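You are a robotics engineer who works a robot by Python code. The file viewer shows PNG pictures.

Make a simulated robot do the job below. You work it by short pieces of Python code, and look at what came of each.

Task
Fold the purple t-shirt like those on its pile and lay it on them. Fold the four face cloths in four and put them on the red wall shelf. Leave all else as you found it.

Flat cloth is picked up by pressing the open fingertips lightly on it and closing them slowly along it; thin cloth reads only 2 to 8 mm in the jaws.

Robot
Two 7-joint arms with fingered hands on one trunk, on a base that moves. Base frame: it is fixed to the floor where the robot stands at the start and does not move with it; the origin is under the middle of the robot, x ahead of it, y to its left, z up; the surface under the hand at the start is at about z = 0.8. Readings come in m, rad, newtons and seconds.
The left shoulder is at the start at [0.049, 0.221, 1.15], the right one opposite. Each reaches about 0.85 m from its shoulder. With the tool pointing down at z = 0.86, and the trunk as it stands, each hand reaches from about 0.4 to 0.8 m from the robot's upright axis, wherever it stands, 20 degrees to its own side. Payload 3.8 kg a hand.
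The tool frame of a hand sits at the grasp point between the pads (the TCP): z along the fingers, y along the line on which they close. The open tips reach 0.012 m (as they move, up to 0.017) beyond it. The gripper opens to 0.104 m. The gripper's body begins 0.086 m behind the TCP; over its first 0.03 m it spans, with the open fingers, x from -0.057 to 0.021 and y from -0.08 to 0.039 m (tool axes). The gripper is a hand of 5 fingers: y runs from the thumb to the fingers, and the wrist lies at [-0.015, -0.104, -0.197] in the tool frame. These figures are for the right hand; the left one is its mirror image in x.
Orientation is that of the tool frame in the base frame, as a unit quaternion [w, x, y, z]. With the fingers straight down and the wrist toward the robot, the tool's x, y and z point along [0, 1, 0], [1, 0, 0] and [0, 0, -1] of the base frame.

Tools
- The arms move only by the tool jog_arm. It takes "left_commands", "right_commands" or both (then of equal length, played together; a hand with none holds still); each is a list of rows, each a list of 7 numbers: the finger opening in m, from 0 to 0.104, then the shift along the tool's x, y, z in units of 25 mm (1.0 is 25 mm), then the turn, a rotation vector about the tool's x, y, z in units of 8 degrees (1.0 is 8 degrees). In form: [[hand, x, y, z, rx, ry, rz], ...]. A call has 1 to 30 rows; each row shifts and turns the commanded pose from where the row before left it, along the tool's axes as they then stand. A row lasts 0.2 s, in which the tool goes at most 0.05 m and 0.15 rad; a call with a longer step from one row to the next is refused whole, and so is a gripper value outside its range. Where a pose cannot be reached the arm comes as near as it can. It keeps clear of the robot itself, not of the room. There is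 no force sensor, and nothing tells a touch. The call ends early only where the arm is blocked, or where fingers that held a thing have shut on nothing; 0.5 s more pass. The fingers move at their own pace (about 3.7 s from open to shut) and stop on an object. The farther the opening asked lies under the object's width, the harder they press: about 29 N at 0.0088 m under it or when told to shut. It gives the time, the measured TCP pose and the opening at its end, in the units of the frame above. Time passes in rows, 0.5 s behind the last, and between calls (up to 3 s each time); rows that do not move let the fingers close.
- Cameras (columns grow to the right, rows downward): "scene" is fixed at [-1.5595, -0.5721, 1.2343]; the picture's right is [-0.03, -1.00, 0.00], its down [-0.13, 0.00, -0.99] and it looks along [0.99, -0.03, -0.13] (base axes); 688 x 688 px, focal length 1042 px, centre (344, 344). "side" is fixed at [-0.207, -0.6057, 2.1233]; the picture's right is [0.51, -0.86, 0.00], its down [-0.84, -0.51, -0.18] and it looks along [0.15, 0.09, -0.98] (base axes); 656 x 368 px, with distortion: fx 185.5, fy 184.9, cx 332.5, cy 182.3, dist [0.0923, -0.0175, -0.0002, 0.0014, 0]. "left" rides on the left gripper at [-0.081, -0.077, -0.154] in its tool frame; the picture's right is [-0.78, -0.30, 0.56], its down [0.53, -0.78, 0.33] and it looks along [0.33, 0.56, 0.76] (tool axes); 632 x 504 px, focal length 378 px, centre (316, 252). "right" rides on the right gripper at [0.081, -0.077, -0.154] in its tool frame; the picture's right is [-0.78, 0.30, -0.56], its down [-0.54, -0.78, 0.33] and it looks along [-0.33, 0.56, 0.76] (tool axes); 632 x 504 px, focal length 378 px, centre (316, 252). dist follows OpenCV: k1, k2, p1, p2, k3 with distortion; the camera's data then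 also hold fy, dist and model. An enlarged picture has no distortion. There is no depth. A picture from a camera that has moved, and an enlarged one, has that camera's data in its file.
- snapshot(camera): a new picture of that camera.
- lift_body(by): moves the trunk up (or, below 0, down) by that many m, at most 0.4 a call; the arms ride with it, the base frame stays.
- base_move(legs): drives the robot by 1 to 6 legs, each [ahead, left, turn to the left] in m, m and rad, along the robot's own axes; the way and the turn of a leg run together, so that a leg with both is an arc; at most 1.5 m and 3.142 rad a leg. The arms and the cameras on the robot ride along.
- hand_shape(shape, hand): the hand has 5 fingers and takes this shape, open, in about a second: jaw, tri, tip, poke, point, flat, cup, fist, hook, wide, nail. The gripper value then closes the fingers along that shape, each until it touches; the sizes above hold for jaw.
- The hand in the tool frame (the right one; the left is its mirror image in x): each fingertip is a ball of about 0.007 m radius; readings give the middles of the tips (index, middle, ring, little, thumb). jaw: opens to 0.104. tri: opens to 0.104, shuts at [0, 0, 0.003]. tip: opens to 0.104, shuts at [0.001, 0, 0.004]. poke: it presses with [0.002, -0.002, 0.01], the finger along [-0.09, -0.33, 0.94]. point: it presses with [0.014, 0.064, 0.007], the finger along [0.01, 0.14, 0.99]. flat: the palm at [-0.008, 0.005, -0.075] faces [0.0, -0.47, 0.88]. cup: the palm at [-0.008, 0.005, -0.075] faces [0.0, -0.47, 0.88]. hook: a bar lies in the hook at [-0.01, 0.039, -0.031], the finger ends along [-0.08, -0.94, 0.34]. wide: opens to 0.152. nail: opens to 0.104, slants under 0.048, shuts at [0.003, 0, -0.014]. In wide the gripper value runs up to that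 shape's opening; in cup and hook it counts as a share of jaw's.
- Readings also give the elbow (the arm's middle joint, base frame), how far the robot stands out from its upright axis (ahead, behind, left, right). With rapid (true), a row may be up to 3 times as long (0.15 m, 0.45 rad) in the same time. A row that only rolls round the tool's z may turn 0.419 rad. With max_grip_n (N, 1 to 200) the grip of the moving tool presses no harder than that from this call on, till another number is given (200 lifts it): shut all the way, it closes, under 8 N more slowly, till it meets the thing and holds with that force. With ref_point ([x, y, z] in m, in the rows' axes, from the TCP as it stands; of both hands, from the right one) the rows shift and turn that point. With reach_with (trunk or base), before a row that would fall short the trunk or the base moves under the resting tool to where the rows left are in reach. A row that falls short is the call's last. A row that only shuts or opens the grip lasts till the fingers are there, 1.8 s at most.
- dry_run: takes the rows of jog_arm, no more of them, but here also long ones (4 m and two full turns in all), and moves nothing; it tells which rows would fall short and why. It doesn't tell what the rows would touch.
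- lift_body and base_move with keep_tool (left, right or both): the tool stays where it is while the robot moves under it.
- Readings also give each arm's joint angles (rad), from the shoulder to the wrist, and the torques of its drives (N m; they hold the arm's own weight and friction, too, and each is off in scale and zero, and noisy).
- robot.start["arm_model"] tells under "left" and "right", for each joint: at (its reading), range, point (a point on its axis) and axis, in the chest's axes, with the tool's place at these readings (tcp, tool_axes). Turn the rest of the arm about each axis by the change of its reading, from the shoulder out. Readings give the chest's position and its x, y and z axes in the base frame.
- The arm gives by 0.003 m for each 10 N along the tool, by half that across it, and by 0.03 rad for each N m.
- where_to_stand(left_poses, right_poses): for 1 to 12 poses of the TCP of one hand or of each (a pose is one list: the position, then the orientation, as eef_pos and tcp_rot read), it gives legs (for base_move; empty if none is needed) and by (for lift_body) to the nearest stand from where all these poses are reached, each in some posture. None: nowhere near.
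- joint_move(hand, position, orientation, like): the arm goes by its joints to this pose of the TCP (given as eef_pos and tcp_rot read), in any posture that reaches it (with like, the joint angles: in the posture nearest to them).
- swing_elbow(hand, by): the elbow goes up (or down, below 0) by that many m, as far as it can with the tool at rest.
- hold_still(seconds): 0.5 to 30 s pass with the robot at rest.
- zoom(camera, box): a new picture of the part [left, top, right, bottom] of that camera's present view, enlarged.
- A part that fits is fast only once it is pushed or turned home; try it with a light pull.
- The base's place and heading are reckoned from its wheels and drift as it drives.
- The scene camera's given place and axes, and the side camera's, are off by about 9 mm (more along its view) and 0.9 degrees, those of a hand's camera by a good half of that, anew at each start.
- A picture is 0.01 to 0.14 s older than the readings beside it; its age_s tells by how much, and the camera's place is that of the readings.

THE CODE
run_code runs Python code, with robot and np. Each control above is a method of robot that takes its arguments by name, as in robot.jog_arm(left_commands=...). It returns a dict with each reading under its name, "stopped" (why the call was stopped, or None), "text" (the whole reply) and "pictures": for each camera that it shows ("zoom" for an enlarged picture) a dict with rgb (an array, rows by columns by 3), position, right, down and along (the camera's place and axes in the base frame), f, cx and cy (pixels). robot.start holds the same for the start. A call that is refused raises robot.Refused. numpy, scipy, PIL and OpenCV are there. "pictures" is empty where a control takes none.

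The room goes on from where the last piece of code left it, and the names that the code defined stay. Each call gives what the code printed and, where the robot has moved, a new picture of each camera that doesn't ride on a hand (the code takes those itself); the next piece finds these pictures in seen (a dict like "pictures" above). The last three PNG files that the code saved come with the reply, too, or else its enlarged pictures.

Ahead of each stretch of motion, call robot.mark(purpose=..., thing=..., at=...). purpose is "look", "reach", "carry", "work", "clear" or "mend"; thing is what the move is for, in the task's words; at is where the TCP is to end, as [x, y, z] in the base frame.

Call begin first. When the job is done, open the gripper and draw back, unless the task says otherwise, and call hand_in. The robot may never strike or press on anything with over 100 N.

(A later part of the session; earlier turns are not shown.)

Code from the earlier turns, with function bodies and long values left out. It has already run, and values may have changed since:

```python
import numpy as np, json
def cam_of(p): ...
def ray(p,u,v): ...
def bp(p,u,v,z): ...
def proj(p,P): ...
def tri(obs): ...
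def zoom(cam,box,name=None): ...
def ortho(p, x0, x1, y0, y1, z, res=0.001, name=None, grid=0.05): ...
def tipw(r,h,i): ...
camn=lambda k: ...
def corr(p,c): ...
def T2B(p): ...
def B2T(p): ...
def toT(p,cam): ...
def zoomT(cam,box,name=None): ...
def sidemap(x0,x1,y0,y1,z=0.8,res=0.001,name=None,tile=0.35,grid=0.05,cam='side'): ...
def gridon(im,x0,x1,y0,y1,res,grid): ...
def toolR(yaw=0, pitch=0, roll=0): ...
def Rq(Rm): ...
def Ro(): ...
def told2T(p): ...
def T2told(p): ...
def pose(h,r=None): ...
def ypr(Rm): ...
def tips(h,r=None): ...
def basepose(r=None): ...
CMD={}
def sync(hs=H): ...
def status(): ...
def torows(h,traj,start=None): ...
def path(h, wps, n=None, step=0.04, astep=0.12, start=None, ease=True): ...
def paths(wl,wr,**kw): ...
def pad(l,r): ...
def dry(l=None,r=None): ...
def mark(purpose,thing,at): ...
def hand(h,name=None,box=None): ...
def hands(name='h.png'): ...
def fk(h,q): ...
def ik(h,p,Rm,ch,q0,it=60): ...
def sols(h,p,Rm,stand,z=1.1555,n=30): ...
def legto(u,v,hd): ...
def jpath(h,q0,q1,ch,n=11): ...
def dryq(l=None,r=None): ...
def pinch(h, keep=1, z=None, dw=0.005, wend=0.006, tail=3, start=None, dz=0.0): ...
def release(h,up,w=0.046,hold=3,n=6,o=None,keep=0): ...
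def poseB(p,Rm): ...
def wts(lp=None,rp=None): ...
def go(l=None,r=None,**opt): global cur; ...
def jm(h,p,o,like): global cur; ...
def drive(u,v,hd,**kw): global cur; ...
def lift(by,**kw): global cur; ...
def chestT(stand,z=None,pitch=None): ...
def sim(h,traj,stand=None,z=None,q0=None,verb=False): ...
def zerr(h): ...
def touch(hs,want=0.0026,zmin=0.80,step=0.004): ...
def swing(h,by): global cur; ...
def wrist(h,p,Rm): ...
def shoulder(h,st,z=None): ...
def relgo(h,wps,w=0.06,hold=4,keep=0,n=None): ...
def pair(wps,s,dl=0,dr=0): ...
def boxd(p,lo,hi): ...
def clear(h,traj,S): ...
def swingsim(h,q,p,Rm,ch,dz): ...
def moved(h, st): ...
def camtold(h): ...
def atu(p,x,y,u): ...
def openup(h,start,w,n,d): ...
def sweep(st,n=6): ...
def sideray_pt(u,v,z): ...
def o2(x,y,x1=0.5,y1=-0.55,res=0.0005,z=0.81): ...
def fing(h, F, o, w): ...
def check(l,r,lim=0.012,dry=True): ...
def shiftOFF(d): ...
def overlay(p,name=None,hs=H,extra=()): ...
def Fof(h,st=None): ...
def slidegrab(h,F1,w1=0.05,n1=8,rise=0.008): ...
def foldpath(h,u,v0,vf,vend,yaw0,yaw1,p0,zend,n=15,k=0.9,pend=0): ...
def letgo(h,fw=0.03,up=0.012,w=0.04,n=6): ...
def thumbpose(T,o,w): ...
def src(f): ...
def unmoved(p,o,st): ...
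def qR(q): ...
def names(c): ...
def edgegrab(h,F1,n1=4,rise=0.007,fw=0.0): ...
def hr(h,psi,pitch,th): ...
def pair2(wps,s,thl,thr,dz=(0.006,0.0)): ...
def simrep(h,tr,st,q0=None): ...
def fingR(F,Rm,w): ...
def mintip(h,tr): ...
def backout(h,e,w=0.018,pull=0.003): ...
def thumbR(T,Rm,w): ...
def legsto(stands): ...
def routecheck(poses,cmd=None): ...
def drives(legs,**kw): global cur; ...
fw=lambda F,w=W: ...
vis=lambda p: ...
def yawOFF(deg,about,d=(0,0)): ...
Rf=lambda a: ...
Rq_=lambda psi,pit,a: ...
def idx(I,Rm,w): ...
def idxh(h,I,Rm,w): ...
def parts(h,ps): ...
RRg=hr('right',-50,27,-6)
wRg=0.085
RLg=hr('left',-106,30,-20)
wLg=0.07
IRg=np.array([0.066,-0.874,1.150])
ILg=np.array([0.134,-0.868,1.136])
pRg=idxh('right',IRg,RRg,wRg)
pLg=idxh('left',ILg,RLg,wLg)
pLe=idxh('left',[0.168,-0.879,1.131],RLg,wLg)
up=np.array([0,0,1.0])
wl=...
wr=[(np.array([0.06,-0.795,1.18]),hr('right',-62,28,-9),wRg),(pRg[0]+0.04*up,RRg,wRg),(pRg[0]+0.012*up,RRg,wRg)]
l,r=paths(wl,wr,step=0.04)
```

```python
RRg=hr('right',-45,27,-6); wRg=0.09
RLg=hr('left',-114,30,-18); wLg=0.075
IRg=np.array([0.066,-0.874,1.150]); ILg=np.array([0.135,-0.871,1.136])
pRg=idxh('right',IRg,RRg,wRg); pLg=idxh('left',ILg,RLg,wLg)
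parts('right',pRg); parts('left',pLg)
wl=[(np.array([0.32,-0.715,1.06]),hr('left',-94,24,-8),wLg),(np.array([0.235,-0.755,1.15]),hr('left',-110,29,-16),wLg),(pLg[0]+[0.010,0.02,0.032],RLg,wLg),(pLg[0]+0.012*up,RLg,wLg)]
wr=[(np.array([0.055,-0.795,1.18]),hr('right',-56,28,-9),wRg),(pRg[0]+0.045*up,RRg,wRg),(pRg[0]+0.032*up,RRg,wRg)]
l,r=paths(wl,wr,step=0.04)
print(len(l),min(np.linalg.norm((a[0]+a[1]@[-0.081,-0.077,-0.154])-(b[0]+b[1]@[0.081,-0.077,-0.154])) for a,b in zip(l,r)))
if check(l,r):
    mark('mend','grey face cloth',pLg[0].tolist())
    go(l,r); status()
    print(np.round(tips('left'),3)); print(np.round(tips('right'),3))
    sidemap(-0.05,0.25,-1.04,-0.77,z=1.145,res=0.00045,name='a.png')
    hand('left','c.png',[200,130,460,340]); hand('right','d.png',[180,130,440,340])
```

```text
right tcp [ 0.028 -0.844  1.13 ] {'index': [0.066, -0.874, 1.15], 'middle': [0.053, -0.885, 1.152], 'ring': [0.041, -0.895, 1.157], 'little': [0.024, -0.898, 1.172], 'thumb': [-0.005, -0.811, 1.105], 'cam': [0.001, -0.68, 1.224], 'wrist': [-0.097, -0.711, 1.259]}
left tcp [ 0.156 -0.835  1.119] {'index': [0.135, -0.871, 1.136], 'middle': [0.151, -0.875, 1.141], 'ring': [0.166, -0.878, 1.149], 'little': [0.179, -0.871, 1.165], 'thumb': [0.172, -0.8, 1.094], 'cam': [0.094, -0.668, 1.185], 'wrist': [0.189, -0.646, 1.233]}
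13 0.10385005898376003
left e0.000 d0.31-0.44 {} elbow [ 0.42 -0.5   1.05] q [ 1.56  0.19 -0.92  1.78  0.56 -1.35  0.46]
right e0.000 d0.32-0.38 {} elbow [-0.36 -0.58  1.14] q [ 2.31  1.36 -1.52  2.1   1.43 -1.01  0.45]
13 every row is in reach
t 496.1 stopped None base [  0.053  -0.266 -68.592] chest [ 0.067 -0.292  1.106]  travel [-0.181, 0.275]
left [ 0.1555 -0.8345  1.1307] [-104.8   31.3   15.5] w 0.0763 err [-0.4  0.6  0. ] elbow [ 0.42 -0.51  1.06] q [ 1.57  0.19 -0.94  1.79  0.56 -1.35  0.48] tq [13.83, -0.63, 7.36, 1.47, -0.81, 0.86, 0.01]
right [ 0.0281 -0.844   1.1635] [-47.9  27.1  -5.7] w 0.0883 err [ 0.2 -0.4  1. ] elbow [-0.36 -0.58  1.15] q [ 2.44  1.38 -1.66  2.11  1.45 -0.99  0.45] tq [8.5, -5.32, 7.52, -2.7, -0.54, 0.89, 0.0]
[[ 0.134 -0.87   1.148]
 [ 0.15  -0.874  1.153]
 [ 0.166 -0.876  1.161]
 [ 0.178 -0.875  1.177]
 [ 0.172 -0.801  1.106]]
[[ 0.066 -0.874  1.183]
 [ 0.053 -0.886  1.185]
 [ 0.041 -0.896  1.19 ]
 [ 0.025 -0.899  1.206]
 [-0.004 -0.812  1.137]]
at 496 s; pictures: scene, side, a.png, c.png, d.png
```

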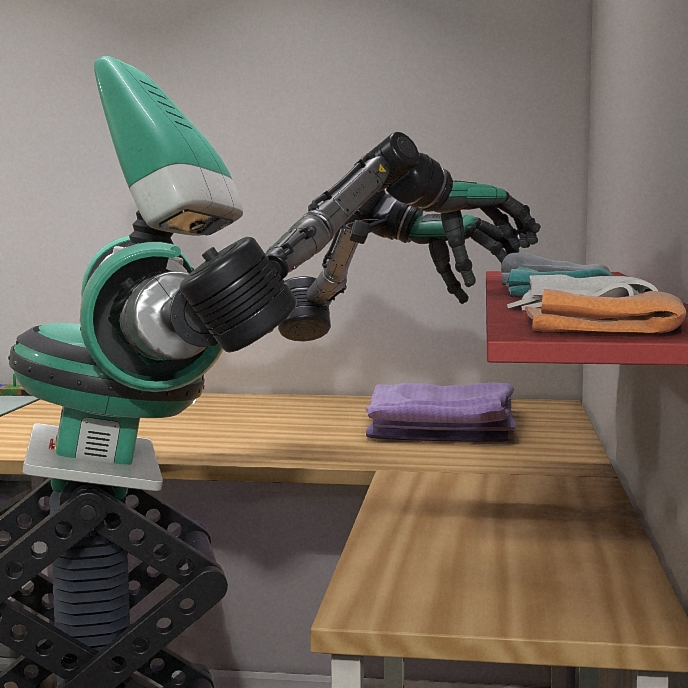

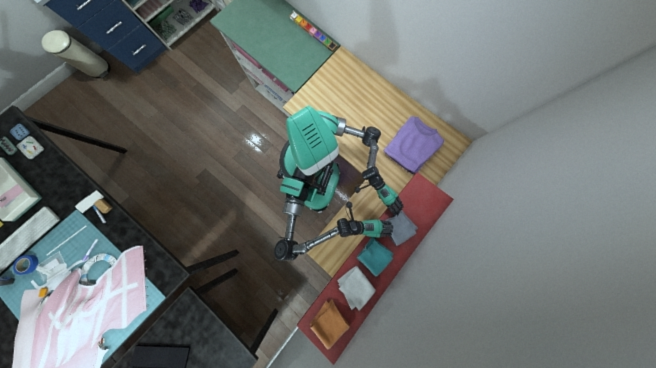

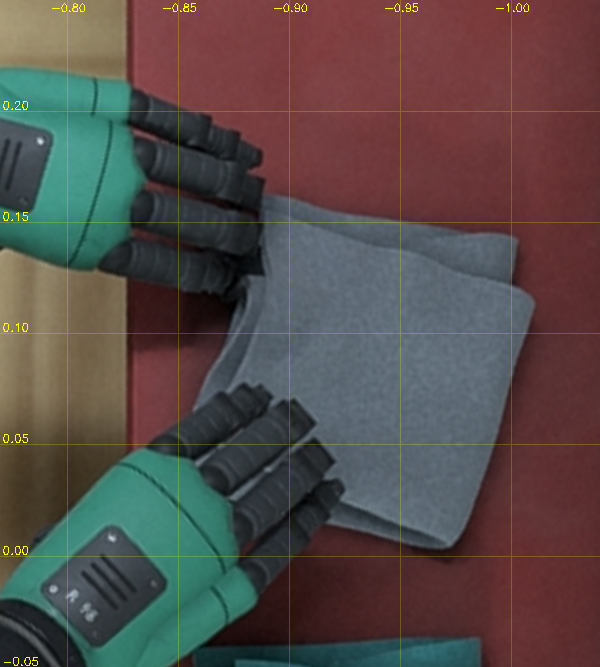

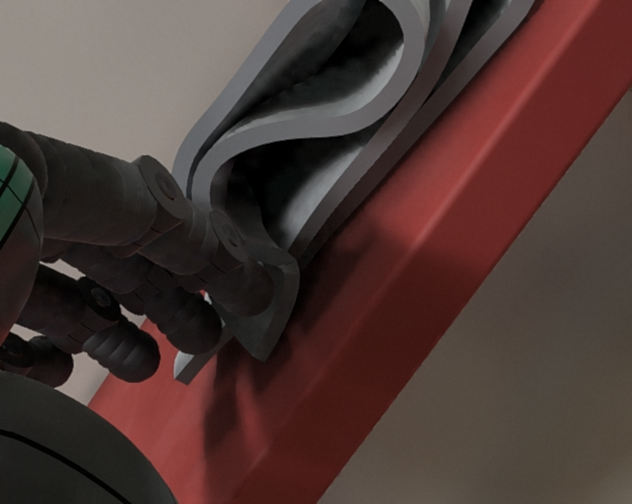

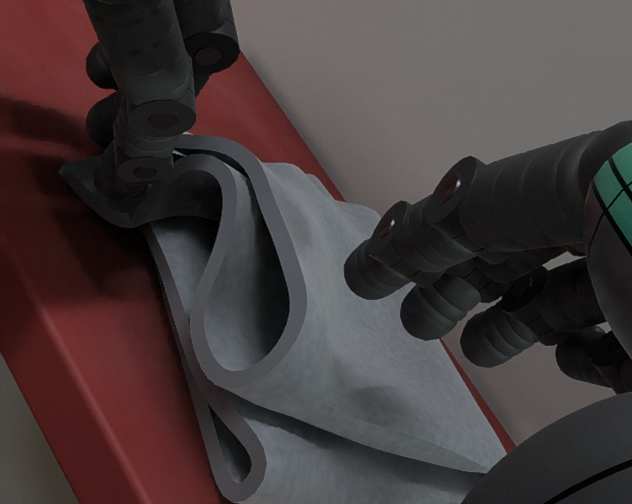

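```python
pl=idxh('left',[0.136,-0.872,1.133],RLg,wLg); pr=idxh('right',[0.064,-0.874,1.147],RRg,wRg)
l,r=paths([pl],[pr],step=0.012)
go(l,r)
print([round(zerr(h)*1000,1) for h in ('left','right')])
print(np.round(tips('left')[0],4),np.round(tips('right')[0],4))
hand('left','c.png',[200,100,500,340]); hand('right','d.png',[180,130,440,340])
```

```text
[np.float64(6.1), np.float64(0.2)]
[ 0.136  -0.8716  1.1413] [ 0.0645 -0.8736  1.1476]
at 498 s; pictures: scene, side, c.png, d.png
```

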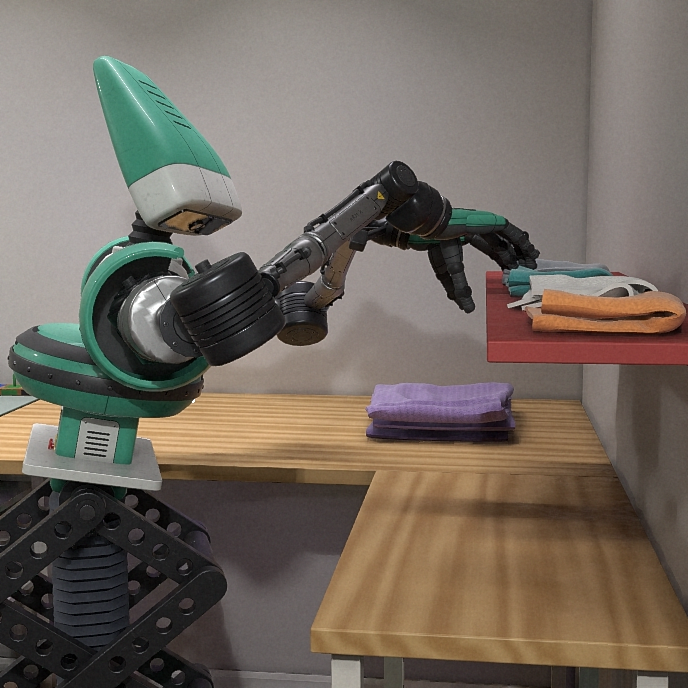

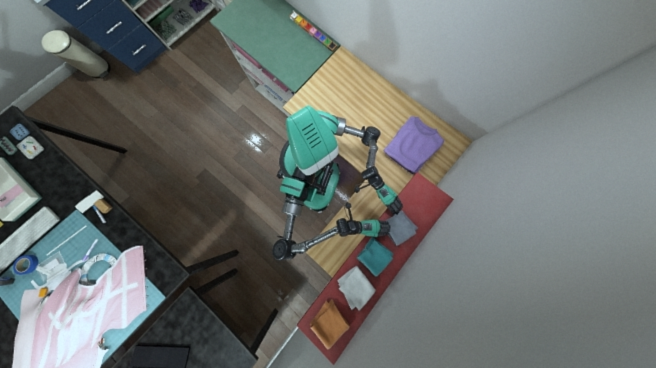

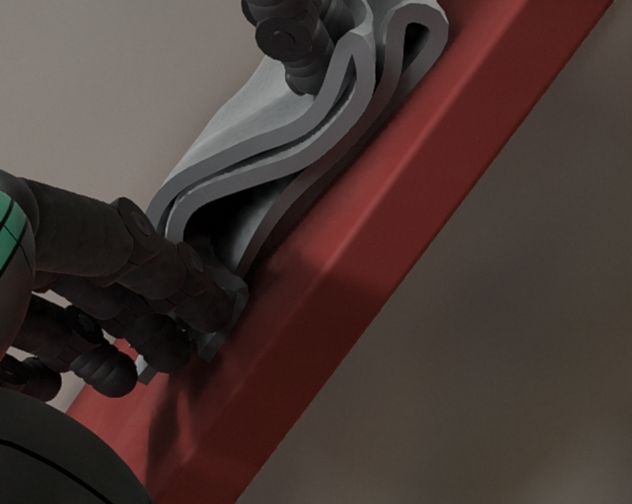

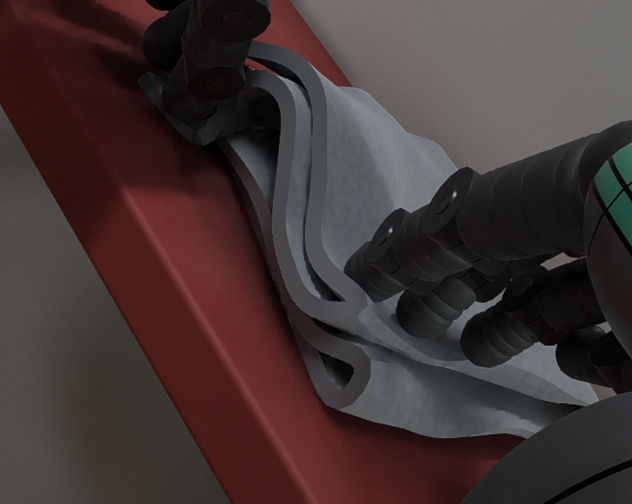

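```python
go([(CMD['left'][0]+0.003*up,RLg,wLg)],[(CMD['right'][0]-0.004*up,RRg,wRg)])
print([round(zerr(h)*1000,1) for h in ('left','right')])
touch(['right'],zmin=1.117,step=0.003,want=0.0024)
print(np.round(tips('left')[0],4),np.round(tips('right')[0],4))
p=CMD['left'][0]
if zerr('right')>0.0012 and zerr('left')>0.0015:
    l=path('left',[(p+[0.016,-0.001,0],None,None),(p+[0.033,-0.005,0],None,None)],step=0.007)
    mark('work','grey face cloth',l[-1][0].tolist())
    go(l,None)
print([round(zerr(h)*1000,1) for h in ('left','right')])
print(np.round(tips('left')[0],4),np.round(tips('right')[0],4))
hand('left','c.png',[200,60,560,350]); hand('right','d.png',[160,100,440,340])
sidemap(-0.05,0.25,-1.04,-0.77,z=1.145,res=0.00045,name='a.png')
```

```text
[np.float64(4.5), np.float64(1.4)]
touch [('right', np.float64(1.1238), np.float64(1.8))]
[ 0.1359 -0.8704  1.1413] [ 0.064  -0.8735  1.1447]
[np.float64(5.8), np.float64(2.6)]
[ 0.1671 -0.8738  1.1421] [ 0.063  -0.8722  1.1436]
at 502 s; pictures: scene, side, c.png, d.png, a.png
```

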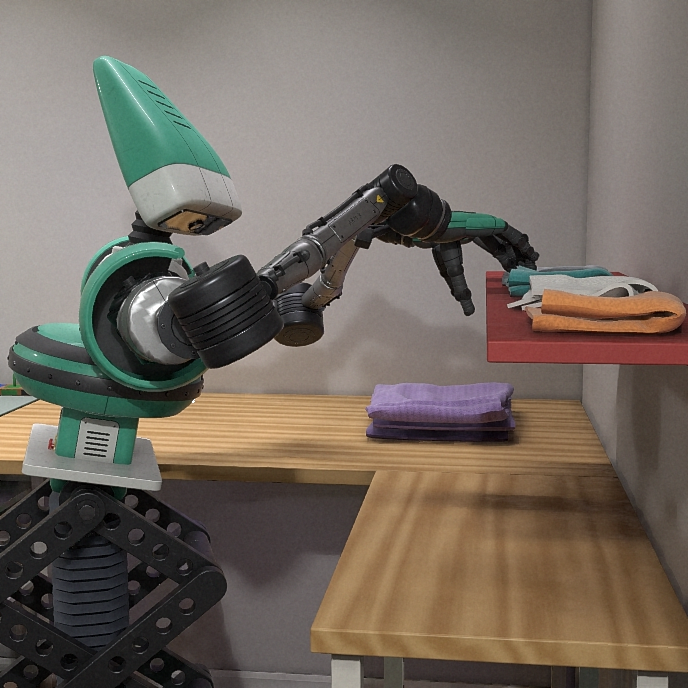

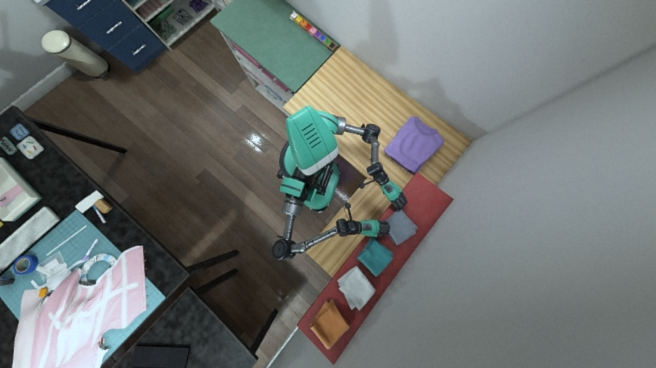

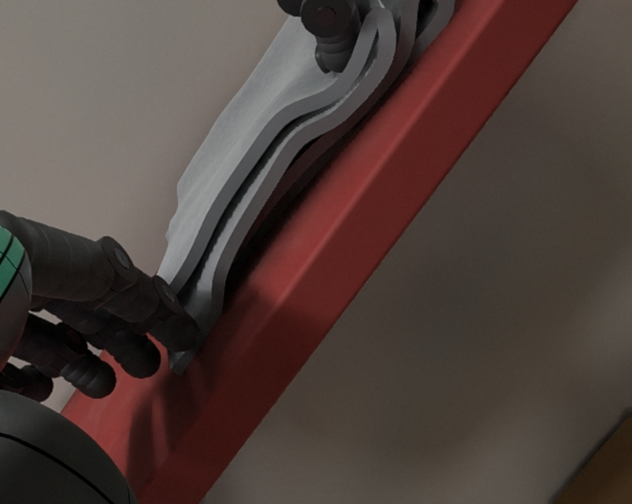

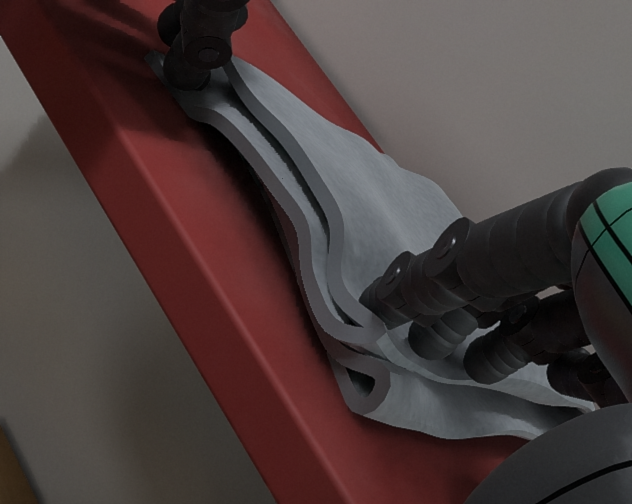

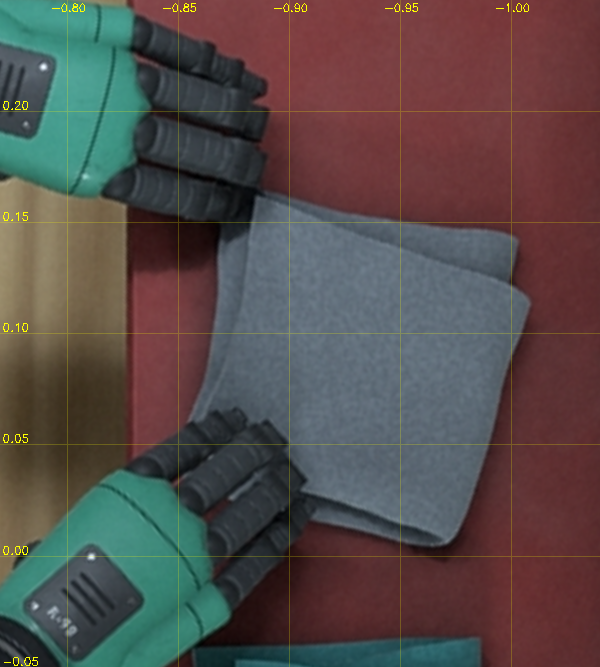

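```python
pl=CMD['left'][0]; pr=CMD['right'][0]
wl=[(pl+[0.001,0.001,0.016],None,None),(pl+[0.012,0.025,0.04],None,None),(np.array([0.25,-0.735,1.15]),hr('left',-98,25,-6),None)]
wr=[(pr+[0,0,0.02],None,None),(pr+[-0.012,0.02,0.05],None,None),(np.array([-0.03,-0.76,1.18]),hr('right',-52,25,-3),None)]
l,r=paths(wl,wr,step=0.02)
if check(l,r):
    mark('clear','grey face cloth',l[-1][0].tolist())
    go(l,r); status()
    sidemap(-0.6,0.25,-1.07,-0.77,z=1.145,res=0.0009,name='a.png')
    zoomT('scene',[470,220,650,340],'b.png')
    hand('left','c.png',None)
```

```text
left e0.000 d0.36-0.44 {} elbow [ 0.49 -0.45  1.06] q [ 1.55  0.47 -0.74  2.09  0.81 -1.64  0.66]
right e0.000 d0.31-0.35 {('tealS', 'palm'): 0.029} elbow [-0.39 -0.53  1.12] q [ 2.43  1.57 -1.39  2.31  1.57 -1.25  0.55]
11 every row is in reach
t 504.9 stopped None base [  0.053  -0.266 -68.592] chest [ 0.067 -0.293  1.106]  travel [-0.181, 0.275]
left [ 0.2508 -0.7348  1.1506] [-95.8  25.2   5.5] w 0.076 err [0.8 0.2 0.6] elbow [ 0.48 -0.46  1.05] q [ 1.52  0.44 -0.71  2.1   0.79 -1.67  0.64] tq [12.62, -1.1, 6.02, -0.38, -0.74, 0.82, -0.04]
right [-0.0293 -0.7594  1.1796] [-53.4  25.   -2.8] w 0.0893 err [ 0.7  0.6 -0.4] elbow [-0.39 -0.53  1.12] q [ 2.5   1.59 -1.46  2.32  1.58 -1.26  0.54] tq [5.37, -5.78, 5.84, -3.63, -0.53, 0.87, -0.03]
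at 505 s; pictures: scene, side, a.png, b.png, c.png
```

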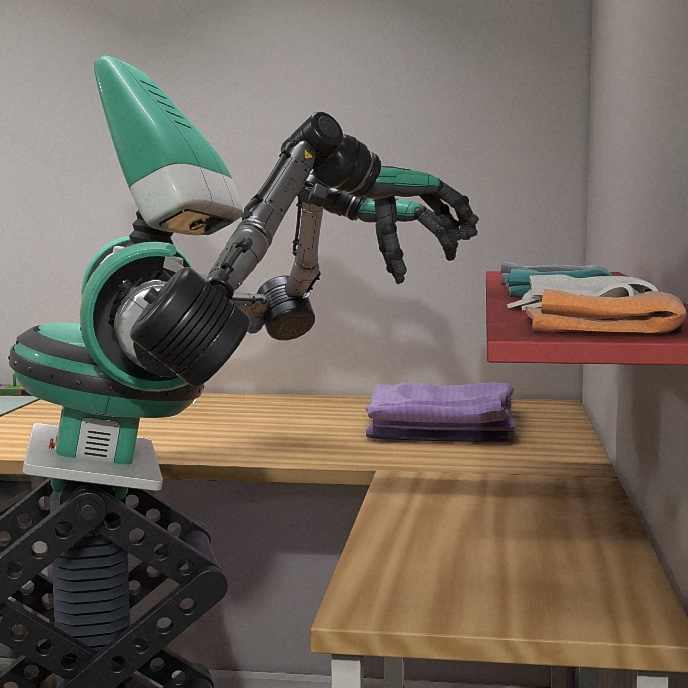

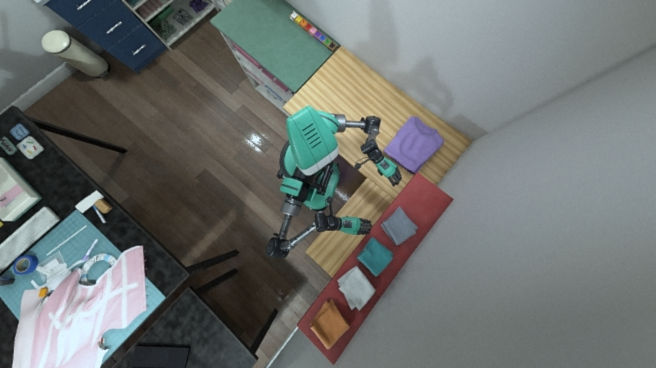

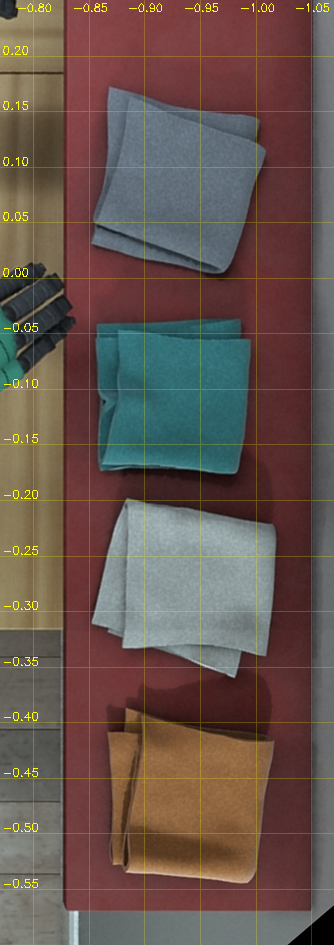

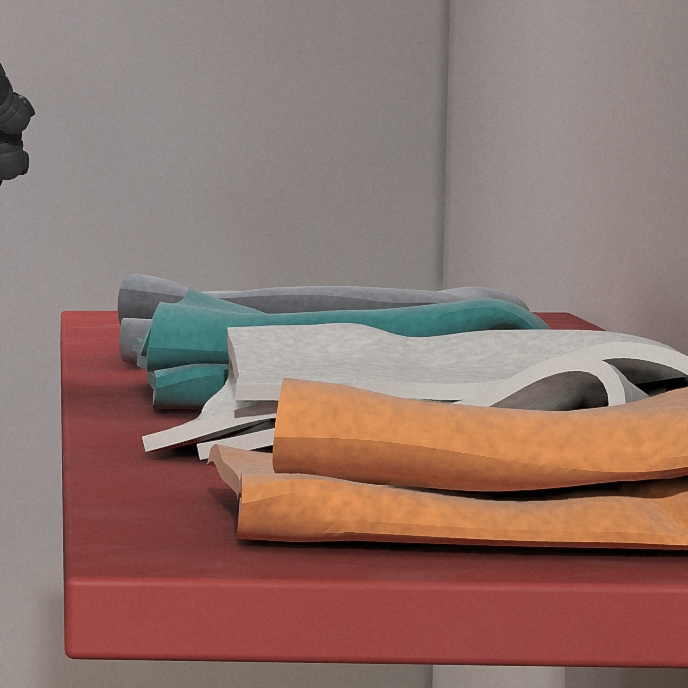

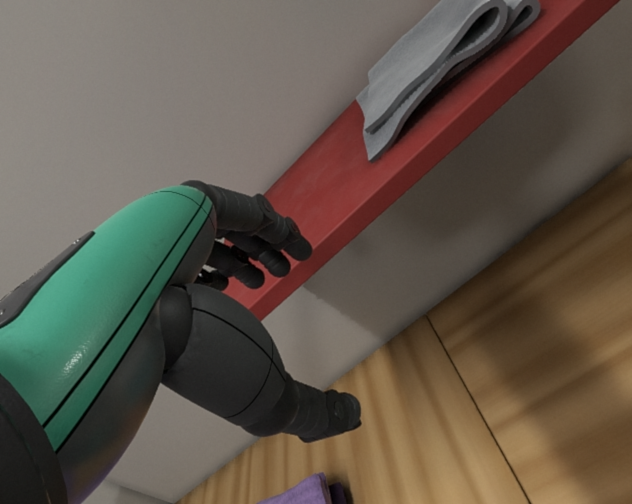

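```python
sidemap(-0.58,-0.18,-1.05,-0.82,z=1.145,res=0.0004,name='a.png')
sidemap(0.40,0.98,-1.02,-0.48,z=0.86,res=0.0008,name='b.png')
zoomT('scene',[350,350,530,470],'c.png')
```

```text
at 505 s; pictures: a.png, b.png, c.png
```

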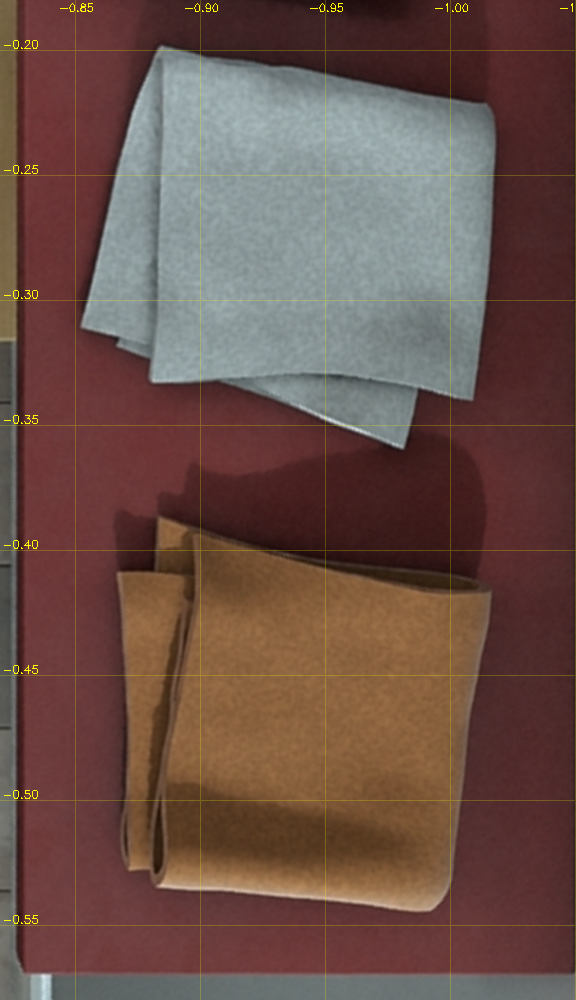

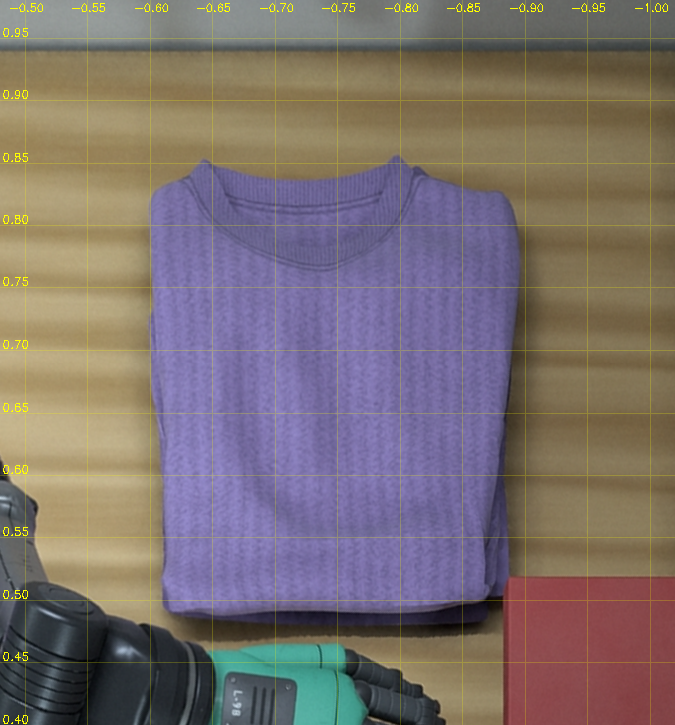

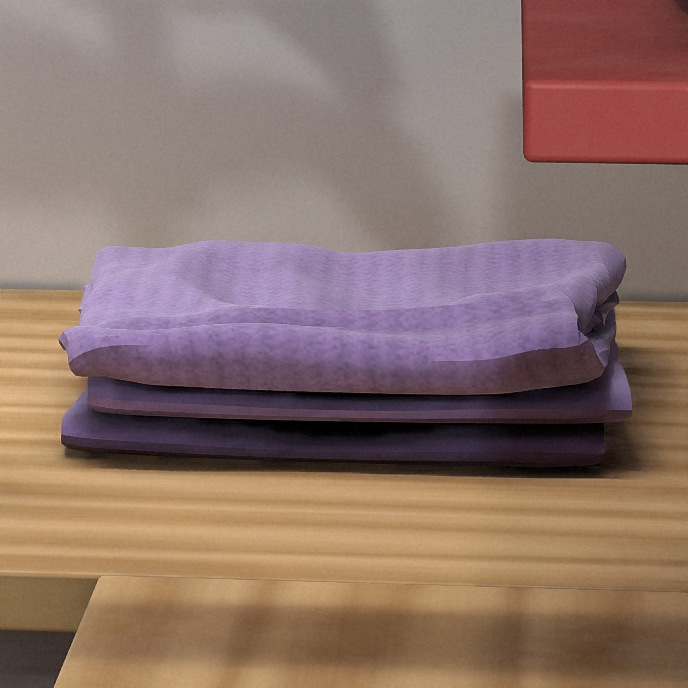

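```python
hd=np.radians(-68.6); d=-0.2*np.array([np.cos(hd),np.sin(hd),0])
mark('clear','face cloths on the red wall shelf',(CMD['right'][0]+d).tolist())
res=robot.base_move(legs=[[-0.2,0,0]])
print(res['stopped']); print(res['text'][:600])
sidemap(-0.6,1.0,-1.1,0.5,z=0.8,res=0.002,name='a.png')
sidemap(-0.6,0.25,-1.07,-0.77,z=1.145,res=0.0009,name='b.png')
from PIL import Image
st=robot.start['pictures']
Image.fromarray(np.asarray(st['side']['rgb']).astype('uint8')).save('c.png')
```

```text
None
time: 507.2
left_eef_pos: [0.0916, -0.5634, 1.1496]
left_tcp_rot: [0.222, 0.966, -0.133, 0.019]
left_width: 0.076
left_shape: jaw
left_fingertips: [[-0.0068, 0.045, 0.004], [0.0106, 0.0444, 0.0039], [0.0279, 0.0443, -0.0003], [0.0436, 0.0472, -0.0138], [0.0002, -0.0449, 0.0029]]
left_joint angles: [1.524, 0.436, -0.707, 2.1, 0.785, -1.672, 0.644]
left_joint torques: [13.02, -0.14, 5.96, -0.45, -0.66, 0.79, -0.07]
left_elbow: [0.3641, -0.327, 1.054]
right_eef_pos: [-0.1886, -0.5456, 1.1795]
right_tcp_rot: [0.216, 0.946, 0.24, 0.029]
right_width: 0.0893
right_shape: jaw
right_fingertips: [[0.006
at 507 s; pictures: scene, side, a.png, b.png, c.png
```

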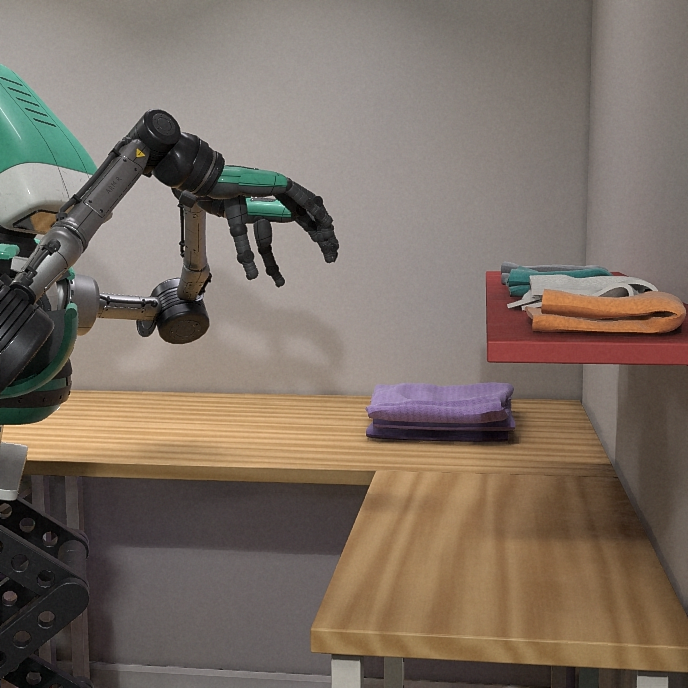

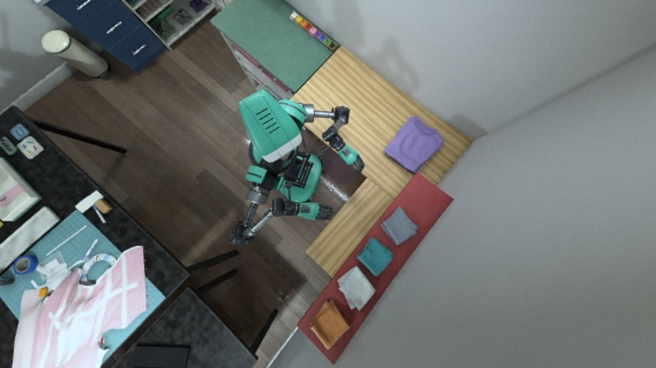

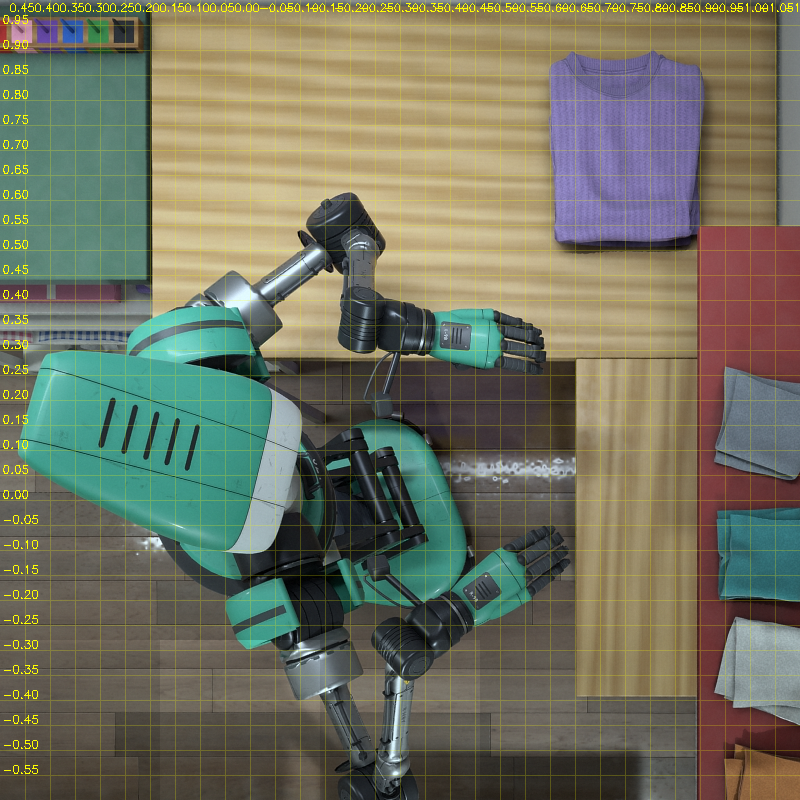

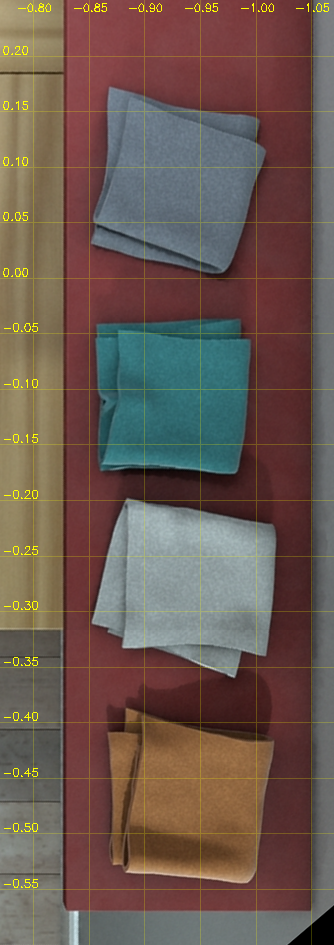

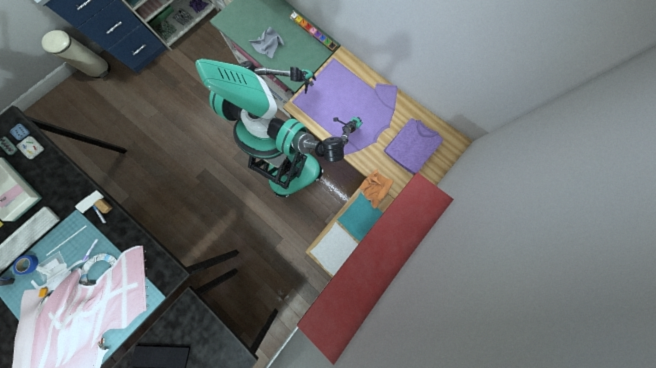

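Request:
hand_in()

```text
Handed in.
```

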